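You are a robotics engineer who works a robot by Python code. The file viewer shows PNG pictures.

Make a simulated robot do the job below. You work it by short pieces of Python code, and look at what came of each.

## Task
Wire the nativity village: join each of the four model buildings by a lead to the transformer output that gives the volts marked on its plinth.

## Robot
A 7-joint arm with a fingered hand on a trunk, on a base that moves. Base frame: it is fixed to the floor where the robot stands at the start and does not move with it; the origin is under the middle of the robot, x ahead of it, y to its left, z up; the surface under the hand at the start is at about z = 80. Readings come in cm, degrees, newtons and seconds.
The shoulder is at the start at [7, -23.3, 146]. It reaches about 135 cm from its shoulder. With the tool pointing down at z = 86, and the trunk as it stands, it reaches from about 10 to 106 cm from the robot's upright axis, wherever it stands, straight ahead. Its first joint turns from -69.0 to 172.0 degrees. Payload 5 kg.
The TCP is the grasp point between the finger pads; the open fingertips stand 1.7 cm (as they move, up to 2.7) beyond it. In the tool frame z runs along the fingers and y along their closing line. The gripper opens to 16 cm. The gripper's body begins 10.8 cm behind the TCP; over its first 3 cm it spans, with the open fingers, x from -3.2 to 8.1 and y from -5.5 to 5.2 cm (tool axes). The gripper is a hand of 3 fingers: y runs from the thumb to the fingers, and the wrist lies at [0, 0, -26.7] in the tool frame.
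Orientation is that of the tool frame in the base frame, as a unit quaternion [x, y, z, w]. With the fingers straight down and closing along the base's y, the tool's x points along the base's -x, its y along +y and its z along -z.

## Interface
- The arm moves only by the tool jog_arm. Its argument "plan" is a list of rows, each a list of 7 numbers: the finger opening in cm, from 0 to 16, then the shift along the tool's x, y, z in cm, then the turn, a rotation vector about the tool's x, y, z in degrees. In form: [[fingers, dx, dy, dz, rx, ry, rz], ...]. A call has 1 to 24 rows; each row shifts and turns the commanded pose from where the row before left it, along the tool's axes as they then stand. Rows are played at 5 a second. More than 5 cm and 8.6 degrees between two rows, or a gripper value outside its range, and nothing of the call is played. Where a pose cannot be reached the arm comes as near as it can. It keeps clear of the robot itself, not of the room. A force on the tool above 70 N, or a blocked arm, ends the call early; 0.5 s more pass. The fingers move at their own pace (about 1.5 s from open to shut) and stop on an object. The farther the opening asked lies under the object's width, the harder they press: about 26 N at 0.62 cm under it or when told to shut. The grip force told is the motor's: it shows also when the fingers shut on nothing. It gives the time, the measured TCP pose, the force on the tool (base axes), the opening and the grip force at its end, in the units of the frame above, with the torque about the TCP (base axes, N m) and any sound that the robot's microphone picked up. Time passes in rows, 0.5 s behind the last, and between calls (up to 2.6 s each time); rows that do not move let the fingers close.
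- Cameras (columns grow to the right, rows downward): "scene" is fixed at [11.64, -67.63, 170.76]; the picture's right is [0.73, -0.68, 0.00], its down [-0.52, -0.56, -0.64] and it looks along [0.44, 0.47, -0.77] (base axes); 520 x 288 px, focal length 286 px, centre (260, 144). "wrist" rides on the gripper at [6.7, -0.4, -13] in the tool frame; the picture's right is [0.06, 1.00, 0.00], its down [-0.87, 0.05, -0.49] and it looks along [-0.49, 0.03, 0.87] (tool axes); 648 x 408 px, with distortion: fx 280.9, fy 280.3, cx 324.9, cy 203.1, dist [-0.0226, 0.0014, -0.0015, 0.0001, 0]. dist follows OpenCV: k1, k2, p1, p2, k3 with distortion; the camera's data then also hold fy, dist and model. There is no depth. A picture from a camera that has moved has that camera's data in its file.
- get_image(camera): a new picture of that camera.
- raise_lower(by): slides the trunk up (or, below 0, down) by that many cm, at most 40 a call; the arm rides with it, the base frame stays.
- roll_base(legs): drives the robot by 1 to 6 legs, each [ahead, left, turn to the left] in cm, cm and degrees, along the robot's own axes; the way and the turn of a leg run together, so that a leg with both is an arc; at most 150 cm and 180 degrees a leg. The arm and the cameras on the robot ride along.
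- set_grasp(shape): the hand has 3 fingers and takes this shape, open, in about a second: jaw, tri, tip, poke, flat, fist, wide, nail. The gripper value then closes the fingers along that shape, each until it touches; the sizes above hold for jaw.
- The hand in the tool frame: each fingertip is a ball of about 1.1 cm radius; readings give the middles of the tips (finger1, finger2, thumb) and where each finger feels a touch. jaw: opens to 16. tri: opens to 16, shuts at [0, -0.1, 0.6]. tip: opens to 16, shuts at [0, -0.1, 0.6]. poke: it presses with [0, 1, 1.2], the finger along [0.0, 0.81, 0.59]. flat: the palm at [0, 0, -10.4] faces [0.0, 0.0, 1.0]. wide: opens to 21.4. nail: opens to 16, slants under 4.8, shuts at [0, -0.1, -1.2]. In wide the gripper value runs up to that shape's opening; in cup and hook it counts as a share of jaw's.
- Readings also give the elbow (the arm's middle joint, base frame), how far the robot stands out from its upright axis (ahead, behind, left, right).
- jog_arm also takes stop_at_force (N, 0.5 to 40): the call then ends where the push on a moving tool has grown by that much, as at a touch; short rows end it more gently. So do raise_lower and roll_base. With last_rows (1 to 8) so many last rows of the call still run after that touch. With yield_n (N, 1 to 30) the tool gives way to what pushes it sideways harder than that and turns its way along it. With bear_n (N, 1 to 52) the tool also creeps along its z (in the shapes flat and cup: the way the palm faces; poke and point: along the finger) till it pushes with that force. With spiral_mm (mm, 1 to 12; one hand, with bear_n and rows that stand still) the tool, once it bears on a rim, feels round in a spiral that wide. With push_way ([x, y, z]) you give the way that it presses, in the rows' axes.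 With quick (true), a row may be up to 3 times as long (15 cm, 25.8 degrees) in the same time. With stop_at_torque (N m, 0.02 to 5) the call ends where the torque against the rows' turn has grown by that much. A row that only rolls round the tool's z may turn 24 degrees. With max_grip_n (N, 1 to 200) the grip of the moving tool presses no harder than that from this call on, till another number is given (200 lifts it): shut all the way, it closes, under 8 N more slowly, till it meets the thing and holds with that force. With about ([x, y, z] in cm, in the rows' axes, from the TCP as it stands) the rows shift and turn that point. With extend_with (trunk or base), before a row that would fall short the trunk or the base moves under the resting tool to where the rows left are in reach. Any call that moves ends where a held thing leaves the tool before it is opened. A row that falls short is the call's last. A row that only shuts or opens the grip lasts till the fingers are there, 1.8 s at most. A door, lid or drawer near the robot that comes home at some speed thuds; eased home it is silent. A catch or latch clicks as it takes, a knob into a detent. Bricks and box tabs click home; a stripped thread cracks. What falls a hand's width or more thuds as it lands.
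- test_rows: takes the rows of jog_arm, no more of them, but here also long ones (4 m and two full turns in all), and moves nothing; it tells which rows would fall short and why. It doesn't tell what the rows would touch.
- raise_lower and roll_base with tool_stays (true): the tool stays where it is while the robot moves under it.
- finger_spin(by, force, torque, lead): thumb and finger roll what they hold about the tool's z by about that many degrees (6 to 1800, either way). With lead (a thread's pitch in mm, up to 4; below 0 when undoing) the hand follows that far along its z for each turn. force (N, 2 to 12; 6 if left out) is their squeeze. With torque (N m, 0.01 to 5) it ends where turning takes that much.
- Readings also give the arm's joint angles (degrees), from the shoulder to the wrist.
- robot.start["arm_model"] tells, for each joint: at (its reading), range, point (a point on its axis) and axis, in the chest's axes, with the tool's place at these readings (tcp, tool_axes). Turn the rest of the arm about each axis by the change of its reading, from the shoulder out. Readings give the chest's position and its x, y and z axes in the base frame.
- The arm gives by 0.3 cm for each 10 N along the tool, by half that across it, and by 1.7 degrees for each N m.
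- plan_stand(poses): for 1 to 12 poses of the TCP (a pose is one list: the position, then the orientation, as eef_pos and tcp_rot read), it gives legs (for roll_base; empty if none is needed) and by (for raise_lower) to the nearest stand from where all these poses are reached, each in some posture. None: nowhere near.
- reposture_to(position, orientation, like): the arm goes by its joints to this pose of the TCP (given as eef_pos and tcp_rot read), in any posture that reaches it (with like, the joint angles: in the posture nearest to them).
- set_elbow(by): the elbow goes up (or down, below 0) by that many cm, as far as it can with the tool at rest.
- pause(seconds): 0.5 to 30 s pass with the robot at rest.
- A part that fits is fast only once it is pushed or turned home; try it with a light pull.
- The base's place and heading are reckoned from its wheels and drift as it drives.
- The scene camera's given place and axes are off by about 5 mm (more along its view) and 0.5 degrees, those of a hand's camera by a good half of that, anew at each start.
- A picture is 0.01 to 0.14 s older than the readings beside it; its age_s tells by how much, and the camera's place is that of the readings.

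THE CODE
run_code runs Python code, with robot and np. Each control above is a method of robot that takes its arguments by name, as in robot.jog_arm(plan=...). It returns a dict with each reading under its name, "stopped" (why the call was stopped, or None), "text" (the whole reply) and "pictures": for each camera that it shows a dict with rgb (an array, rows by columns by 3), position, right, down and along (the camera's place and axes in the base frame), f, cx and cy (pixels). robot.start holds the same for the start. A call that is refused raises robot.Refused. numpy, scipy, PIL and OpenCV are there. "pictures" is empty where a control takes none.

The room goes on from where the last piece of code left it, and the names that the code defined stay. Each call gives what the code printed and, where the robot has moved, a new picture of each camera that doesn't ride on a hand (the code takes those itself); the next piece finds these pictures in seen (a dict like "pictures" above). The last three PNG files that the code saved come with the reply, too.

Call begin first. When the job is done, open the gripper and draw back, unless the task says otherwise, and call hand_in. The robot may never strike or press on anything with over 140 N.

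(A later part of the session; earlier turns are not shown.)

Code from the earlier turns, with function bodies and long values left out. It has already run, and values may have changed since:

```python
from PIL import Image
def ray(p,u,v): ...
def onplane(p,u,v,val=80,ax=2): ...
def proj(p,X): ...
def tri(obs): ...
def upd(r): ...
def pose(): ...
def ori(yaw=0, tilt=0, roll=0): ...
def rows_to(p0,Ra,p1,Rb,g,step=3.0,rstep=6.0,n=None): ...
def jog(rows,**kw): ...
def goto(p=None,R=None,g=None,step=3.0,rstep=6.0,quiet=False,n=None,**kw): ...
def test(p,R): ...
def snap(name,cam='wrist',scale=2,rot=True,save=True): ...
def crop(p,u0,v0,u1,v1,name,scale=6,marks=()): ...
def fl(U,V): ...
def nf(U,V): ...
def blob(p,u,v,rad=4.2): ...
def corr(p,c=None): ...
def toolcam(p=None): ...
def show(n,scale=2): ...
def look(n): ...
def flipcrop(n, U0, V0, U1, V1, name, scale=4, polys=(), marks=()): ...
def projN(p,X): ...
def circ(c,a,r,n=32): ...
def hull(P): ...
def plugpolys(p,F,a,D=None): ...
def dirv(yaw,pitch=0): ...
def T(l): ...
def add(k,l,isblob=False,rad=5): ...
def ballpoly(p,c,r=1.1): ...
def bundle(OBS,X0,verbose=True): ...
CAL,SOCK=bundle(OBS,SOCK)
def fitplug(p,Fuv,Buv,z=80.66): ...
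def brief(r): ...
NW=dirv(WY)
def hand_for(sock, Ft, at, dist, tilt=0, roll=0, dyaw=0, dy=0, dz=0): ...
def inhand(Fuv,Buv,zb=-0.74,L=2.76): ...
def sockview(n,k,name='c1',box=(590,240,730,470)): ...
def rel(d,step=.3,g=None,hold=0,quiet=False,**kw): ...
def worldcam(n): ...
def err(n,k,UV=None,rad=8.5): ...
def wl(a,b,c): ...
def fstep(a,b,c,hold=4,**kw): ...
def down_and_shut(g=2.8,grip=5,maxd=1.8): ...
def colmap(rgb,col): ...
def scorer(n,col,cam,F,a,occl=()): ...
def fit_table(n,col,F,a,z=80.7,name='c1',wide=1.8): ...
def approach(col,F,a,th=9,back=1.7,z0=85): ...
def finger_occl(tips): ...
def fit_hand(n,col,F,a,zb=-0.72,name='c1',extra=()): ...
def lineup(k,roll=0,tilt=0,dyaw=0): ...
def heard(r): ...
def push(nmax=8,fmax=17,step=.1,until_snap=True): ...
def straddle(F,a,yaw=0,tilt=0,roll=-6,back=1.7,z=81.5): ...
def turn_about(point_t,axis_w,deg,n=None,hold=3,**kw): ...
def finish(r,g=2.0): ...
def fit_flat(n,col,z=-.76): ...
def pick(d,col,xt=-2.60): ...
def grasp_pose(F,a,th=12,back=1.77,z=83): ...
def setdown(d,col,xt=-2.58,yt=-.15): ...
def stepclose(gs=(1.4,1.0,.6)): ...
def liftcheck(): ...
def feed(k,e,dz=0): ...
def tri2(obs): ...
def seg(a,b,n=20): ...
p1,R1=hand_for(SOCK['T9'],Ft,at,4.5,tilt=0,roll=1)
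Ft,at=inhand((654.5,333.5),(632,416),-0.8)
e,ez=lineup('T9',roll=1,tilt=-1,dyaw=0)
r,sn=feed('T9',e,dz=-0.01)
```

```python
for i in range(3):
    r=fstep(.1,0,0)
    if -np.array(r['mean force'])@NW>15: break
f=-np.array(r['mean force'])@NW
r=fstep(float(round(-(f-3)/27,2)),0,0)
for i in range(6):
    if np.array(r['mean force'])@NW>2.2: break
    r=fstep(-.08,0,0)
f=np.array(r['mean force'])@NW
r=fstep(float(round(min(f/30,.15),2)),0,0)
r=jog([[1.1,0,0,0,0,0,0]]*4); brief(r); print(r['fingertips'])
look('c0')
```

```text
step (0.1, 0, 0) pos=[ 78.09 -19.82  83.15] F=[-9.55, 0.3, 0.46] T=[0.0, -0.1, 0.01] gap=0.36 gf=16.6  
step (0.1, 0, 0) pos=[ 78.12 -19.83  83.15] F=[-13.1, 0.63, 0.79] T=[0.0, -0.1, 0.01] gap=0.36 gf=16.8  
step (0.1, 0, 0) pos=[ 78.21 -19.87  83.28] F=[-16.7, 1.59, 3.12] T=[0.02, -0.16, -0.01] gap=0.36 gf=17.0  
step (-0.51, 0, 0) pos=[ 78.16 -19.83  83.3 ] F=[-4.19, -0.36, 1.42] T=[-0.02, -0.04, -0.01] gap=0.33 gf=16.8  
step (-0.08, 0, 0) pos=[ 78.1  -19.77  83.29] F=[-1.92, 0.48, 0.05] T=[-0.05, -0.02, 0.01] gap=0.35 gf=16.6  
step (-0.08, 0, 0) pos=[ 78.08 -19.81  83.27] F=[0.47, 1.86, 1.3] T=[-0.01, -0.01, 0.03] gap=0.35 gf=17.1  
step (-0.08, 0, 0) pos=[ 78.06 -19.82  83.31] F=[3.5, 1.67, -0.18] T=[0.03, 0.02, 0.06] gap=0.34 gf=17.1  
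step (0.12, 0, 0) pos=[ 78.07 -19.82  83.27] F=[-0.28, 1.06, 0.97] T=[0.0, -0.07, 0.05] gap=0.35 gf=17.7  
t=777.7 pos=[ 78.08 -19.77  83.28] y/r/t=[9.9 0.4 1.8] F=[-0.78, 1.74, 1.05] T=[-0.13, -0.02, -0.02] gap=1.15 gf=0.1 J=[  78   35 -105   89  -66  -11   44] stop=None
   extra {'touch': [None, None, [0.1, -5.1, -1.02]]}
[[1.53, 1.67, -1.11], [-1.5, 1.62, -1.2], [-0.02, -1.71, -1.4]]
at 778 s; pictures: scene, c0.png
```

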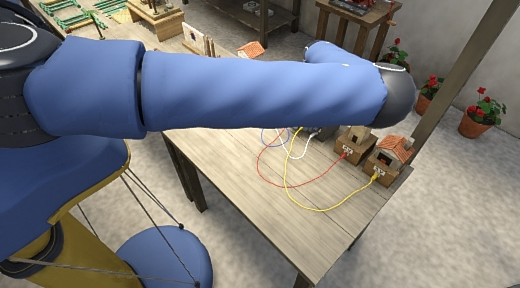

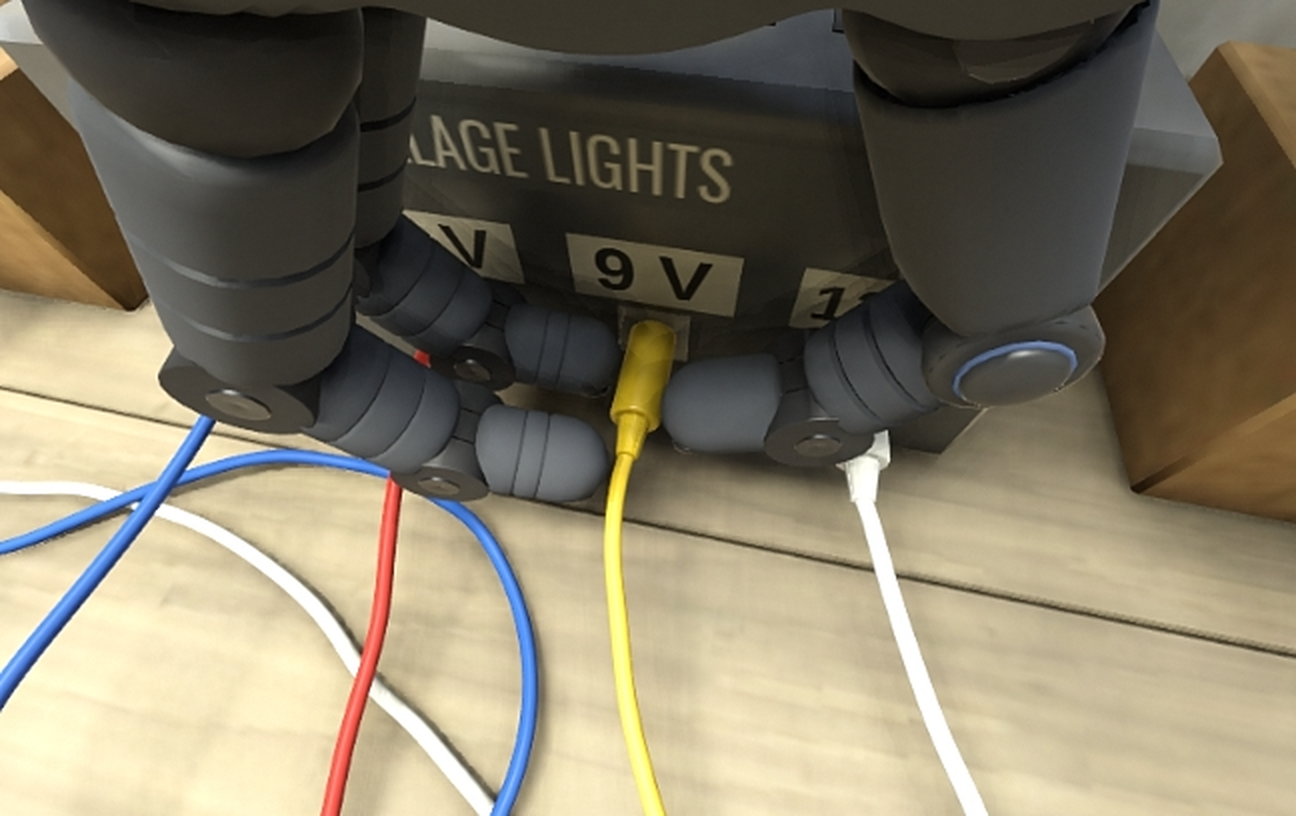

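```python
r=rel(wl(0,.1,.25),step=.1,hold=3,stop_at_force=4)
r=rel(wl(-.2,0,.8),step=.2,hold=2,stop_at_force=4)
assert not r['stopped']
r=rel(wl(-2,0,3),step=.8,stop_at_force=4)
assert not r['stopped']
goto([70,-17,92],ori(0,-10,0),g=2.8)
r=jog([[12,0,0,0,0,0,0]]*6); brief(r)
look('c0')
```

```text
t=779.3 pos=[ 78.03 -19.75  83.42] y/r/t=[9.9 0.7 2. ] F=[0.47, 0.05, -0.09] T=[-0.04, 0.02, 0.03] gap=1.15 gf=0.0 J=[  78   35 -105   90  -66  -11   44] stop=None
t=780.9 pos=[ 77.86 -19.65  84.08] y/r/t=[9.9 0.7 2. ] F=[0.37, 0.27, 0.08] T=[-0.01, -0.02, 0.0] gap=1.15 gf=0.1 J=[  78   35 -105   90  -67  -11   45] stop=None
t=782.9 pos=[ 76.03 -19.7   87.23] y/r/t=[9.9 0.6 2. ] F=[0.4, 0.4, 0.7] T=[-0.02, -0.01, 0.0] gap=1.15 gf=0.1 J=[  81   37 -105   96  -68  -11   48] stop=None
t=783.9 pos=[ 70.   -17.13  92.2 ] y/r/t=[  0.2  -0.2 -10. ] F=[-0.6, 0.2, 0.1] T=[-0.01, 0.0, -0.02] gap=2.51 gf=0.2 J=[  91   33 -113  100  -72    6   66] stop=None
t=786.4 pos=[ 69.98 -17.15  92.16] y/r/t=[  0.2  -0.2 -10.3] F=[-0.06, -0.17, 0.0] T=[0.0, 0.0, 0.01] gap=11.92 gf=0.0 J=[  91   33 -113   99  -72    6   66] stop=None
at 786 s; pictures: scene, c0.png
```

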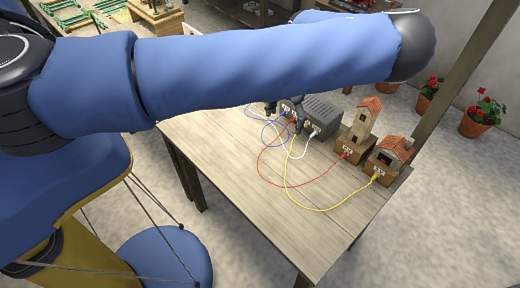

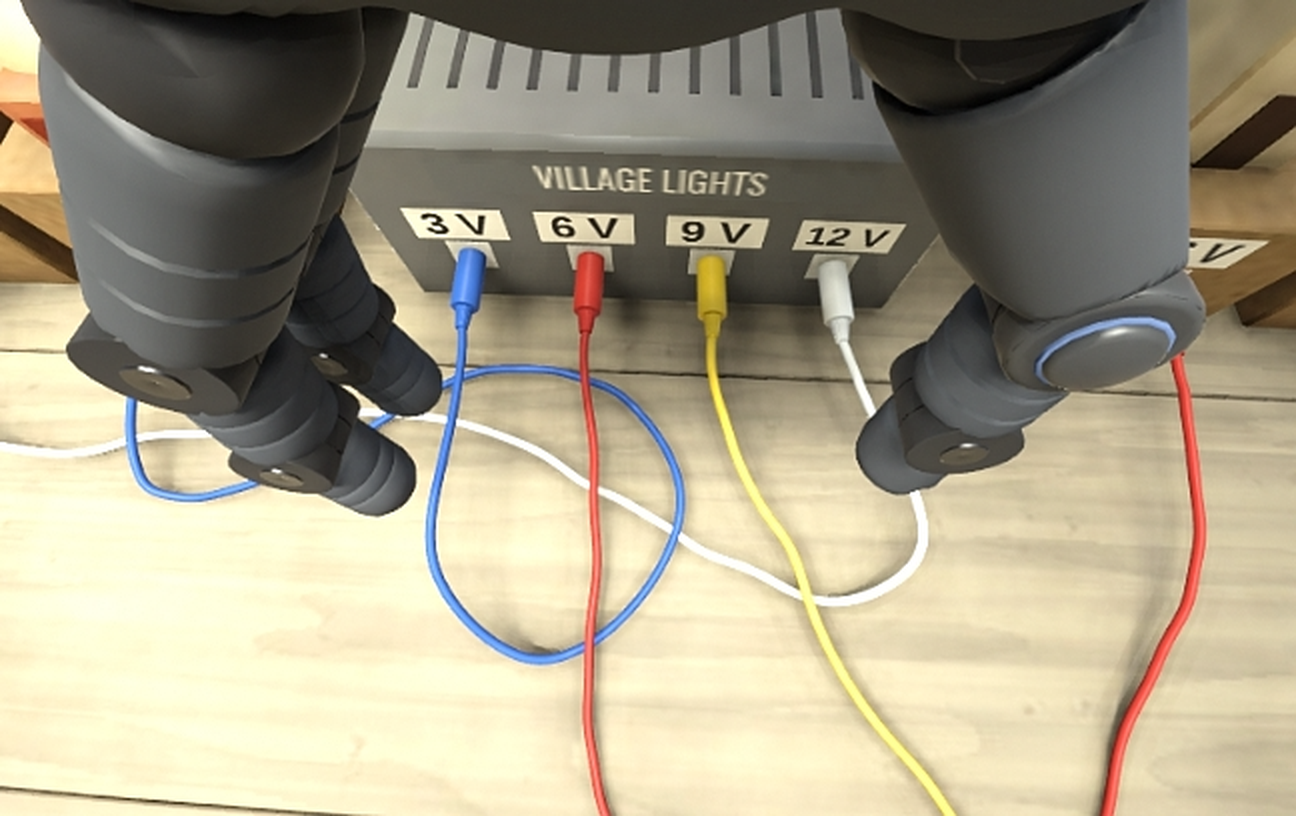

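```python
def flushview(n,k,half=(55,70),scale=3):
    cam=worldcam(n); pl=plugpolys(cam,SOCK[k],NW)
    c=((np.array([647.25,407.25])-projN(cam,SOCK[k]-NW*1.0)[0])*2).astype(int)
    return flipcrop(n,int(c[0]-half[0]),int(c[1]-half[1]),int(c[0]+half[0]),int(c[1]+half[1]),None,scale,polys=[pl[0]])
goto([75,-16.5,94],ori(0,-22,0),g=12); jog([[12,0,0,0,0,0,0]]*2); snap('fT',save=False)
top=[flushview('fT',k) for k in ('T3','T6','T9','T12')]
goto([70,-17,94],ori(0,-10,0))
goto([72,-46.5,94],ori(0,-10,0),stop_at_force=8); jog([[12,0,0,0,0,0,0]]*2); look('c0')
bot2=[flushview('c0',k) for k in ('W','S')]
goto([68,-17,96],ori(0,-10,0))
goto([68,13.5,96],ori(0,-10,0))
goto([71,13.5,94],ori(0,-10,0),stop_at_force=8); jog([[12,0,0,0,0,0,0]]*2); look('c1')
bot1=[flushview('c1',k) for k in ('H','O')]
Image.fromarray(np.vstack([np.hstack(top),np.hstack(bot1+bot2)])).save('c2.png')
```

```text
t=787.3 pos=[ 74.86 -16.54  94.06] y/r/t=[ -0.1   0.1 -22. ] F=[-0.2, -0.1, -0.6] T=[0.0, -0.03, -0.03] gap=11.92 gf=0.0 J=[  93   24 -120   82  -74   25   56] stop=None
t=789.5 pos=[ 70.02 -16.93  93.82] y/r/t=[-0.   0.  -9.9] F=[0.2, -0.5, -0.5] T=[-0.02, 0.0, 0.0] gap=11.92 gf=0.2 J=[  93   32 -118  100  -68    8   67] stop=None
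t=802.7 pos=[ 72.04 -46.7   93.93] y/r/t=[-0.   0.  -9.9] F=[0.0, -1.0, 0.0] T=[-0.02, -0.02, 0.0] gap=11.92 gf=0.0 J=[  99   50 -126   92  -68   11   40] stop=None
t=805.9 pos=[ 68.12 -16.86  96.02] y/r/t=[ 0.  -0.1 -9.9] F=[0.6, 0.3, -0.1] T=[0.01, 0.01, -0.02] gap=11.92 gf=0.2 J=[  95   33 -117  104  -70    8   69] stop=None
t=809.0 pos=[68.27 13.74 96.19] y/r/t=[ -0.1  -0.  -10.2] F=[-0.6, 0.5, -0.7] T=[-0.02, -0.03, 0.0] gap=11.92 gf=0.1 J=[  93    6 -110   90  -72   13   84] stop=None
t=810.8 pos=[70.83 13.42 93.94] y/r/t=[ -0.1  -0.  -10.3] F=[0.7, 0.3, 0.0] T=[0.0, 0.0, -0.02] gap=11.92 gf=0.0 J=[  91    5 -111   85  -71   13   80] stop=None
at 811 s; pictures: scene, c0.png, c1.png, c2.png
```

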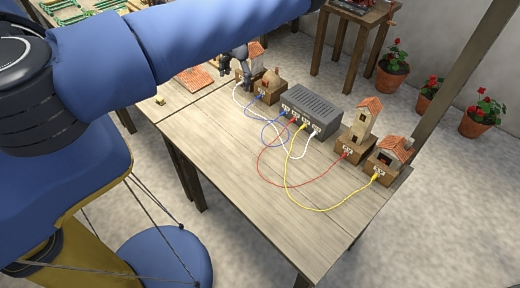

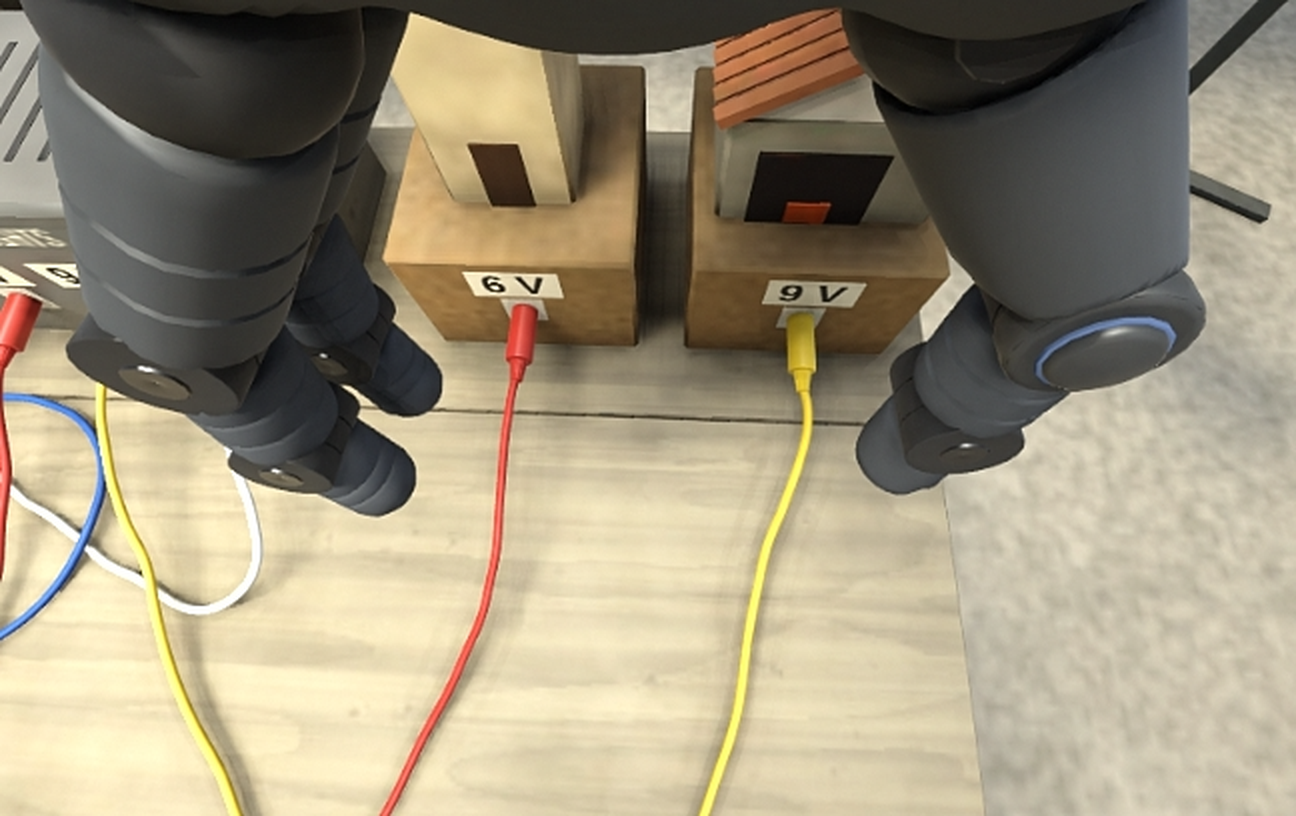

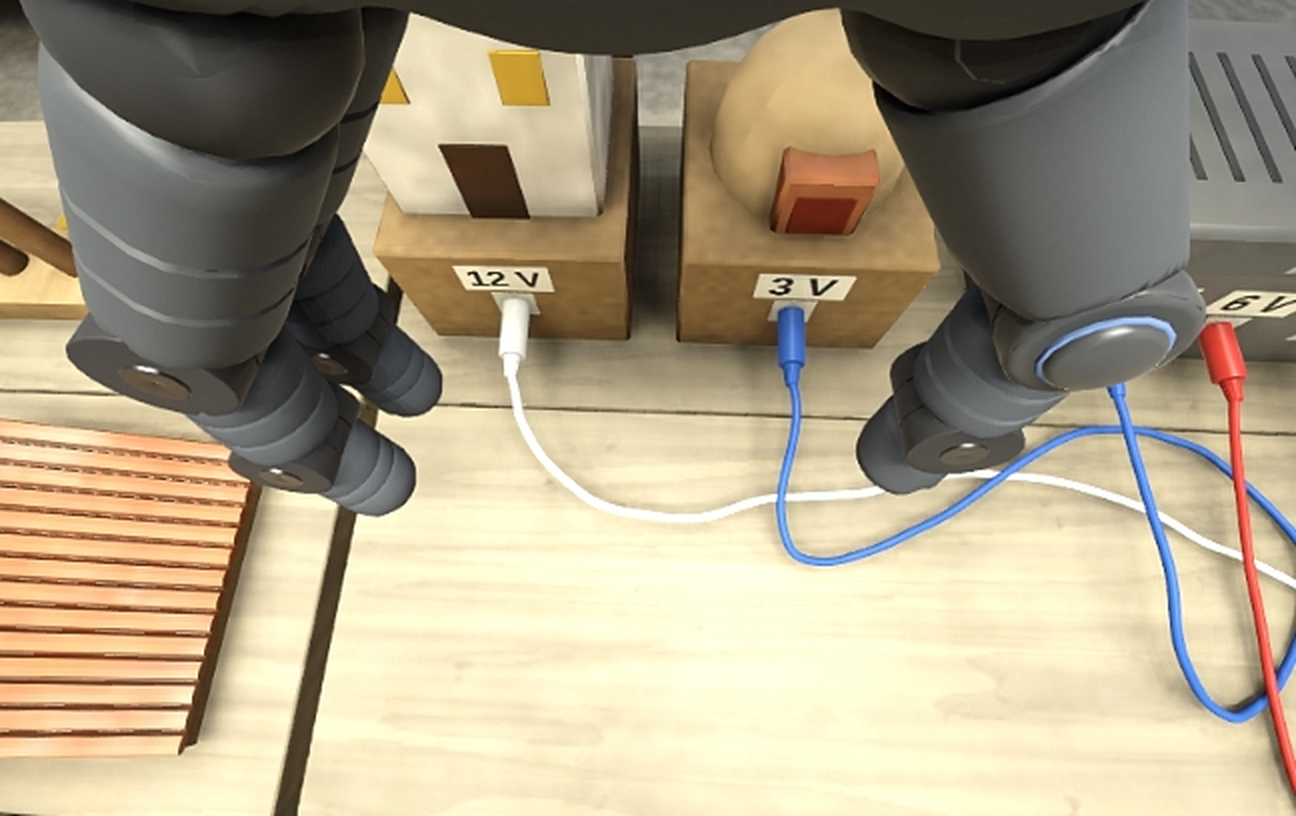

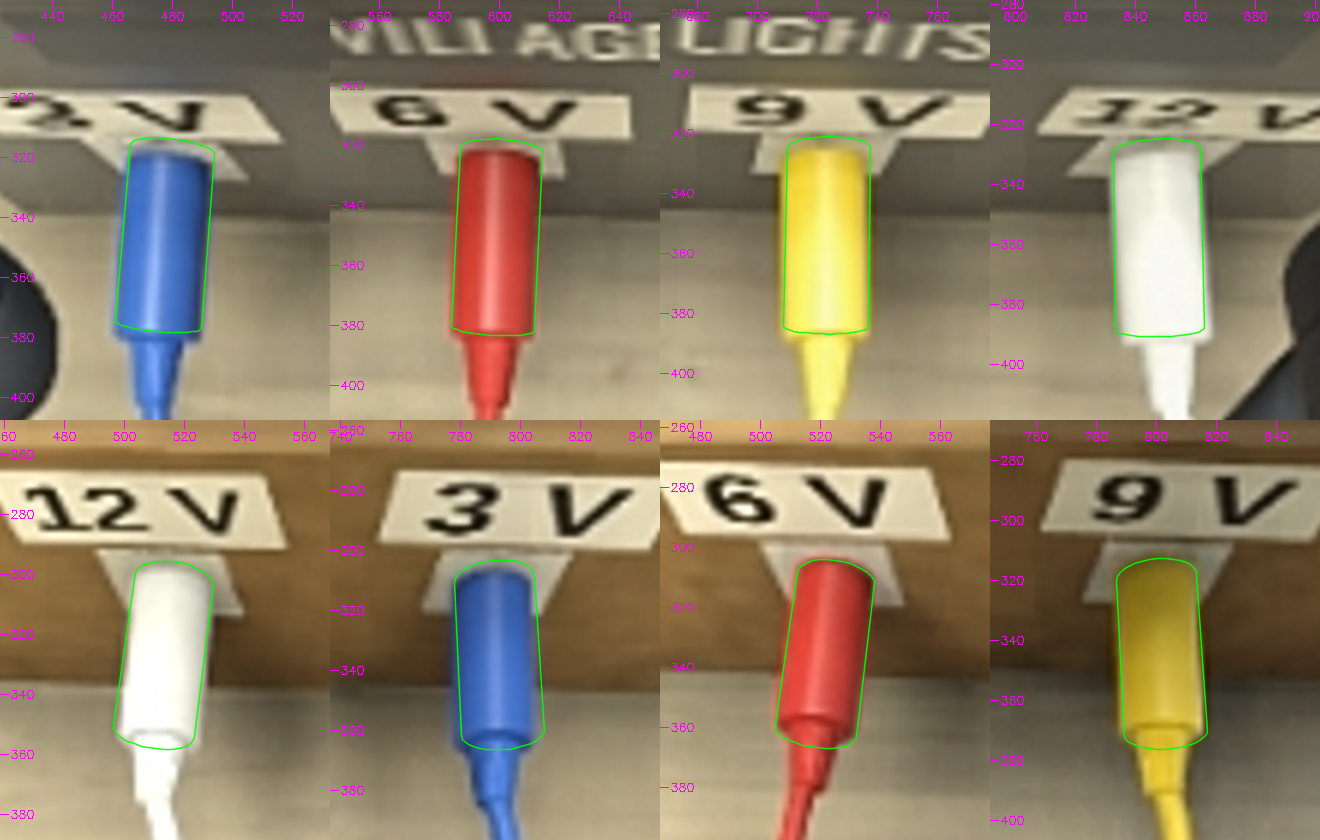

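```python
goto([60,10,104],ori(0,0,0),g=14)
goto([56,-14,113],ori(0,0,0))
r=robot.pause(seconds=3); upd(r); brief(r)
look('c0')
p=snap('fs',cam='scene',save=False)
ims=[p['rgb']]
s0=robot.start.get('pictures',{}).get('scene')
if s0 is not None: ims=[s0['rgb']]+ims
Image.fromarray(np.vstack([np.array(Image.fromarray(i).resize((1040,576),Image.LANCZOS)) for i in ims])).save('c1.png')
```

```text
t=813.5 pos=[ 59.68   9.91 103.99] y/r/t=[-0.3  0.1  0.1] F=[0.0, -0.6, 0.1] T=[0.0, 0.02, 0.0] gap=13.9 gf=0.0 J=[ 100   10 -110  113  -70    2  102] stop=None
t=815.8 pos=[ 56.44 -14.1  112.96] y/r/t=[ 0.1 -0.   0.1] F=[-0.4, 0.2, 0.7] T=[0.04, 0.01, 0.0] gap=13.9 gf=0.0 J=[ 113   36 -114  132  -70    7   93] stop=None
t=818.8 pos=[ 56.46 -14.06 112.97] y/r/t=[ 0.1 -0.   0.1] F=[0.01, -0.24, -0.04] T=[0.0, -0.03, 0.02] gap=13.9 gf=0.1 J=[ 113   36 -114  132  -70    7   93] stop=None
at 819 s; pictures: scene, c0.png, c1.png
```

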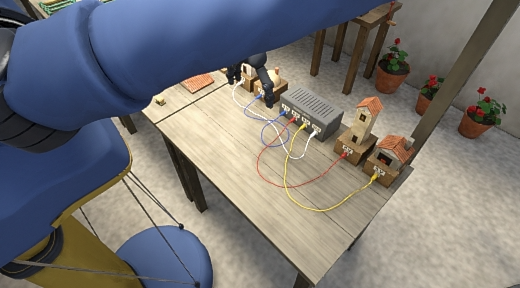

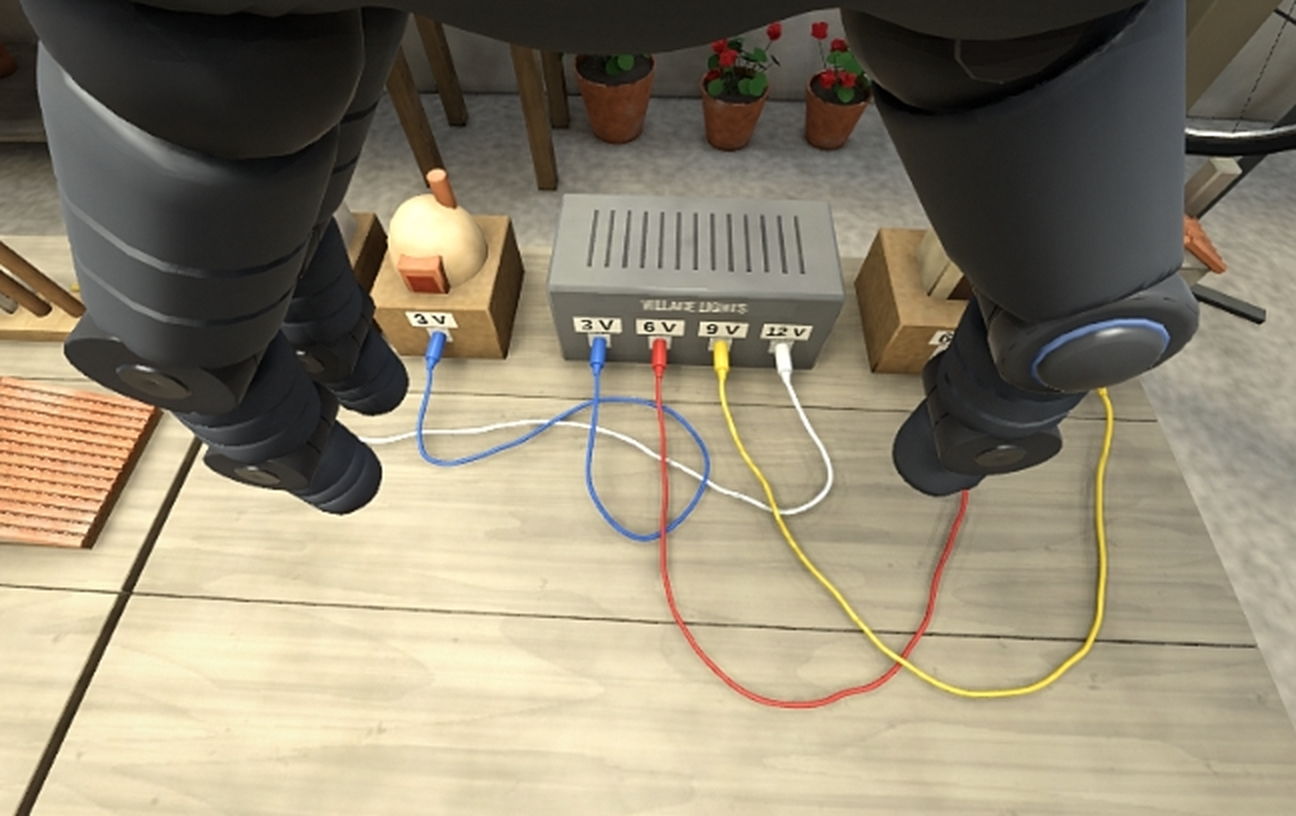

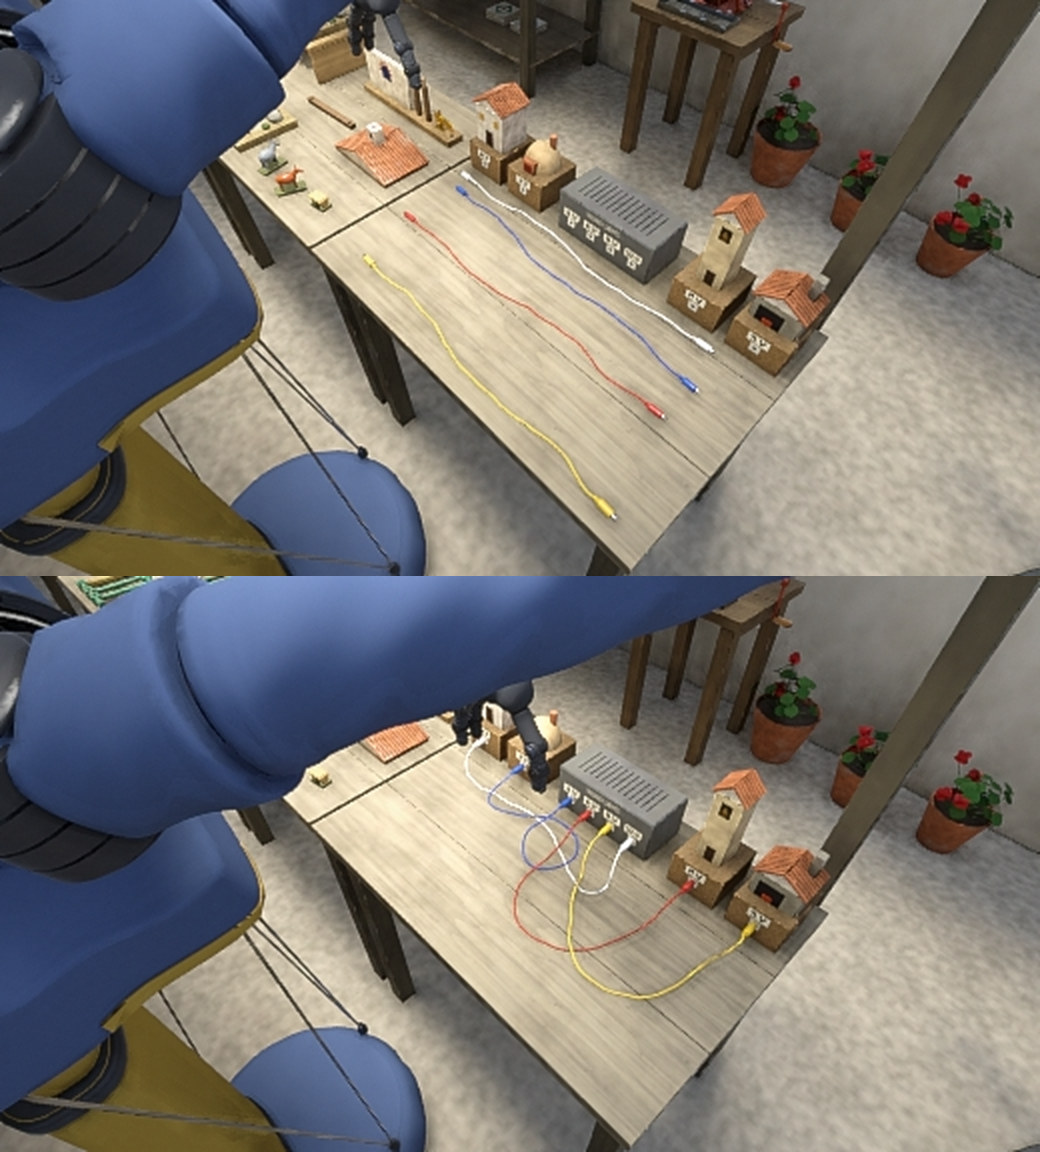

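Request:
hand_in()

```text
Handed in.
```

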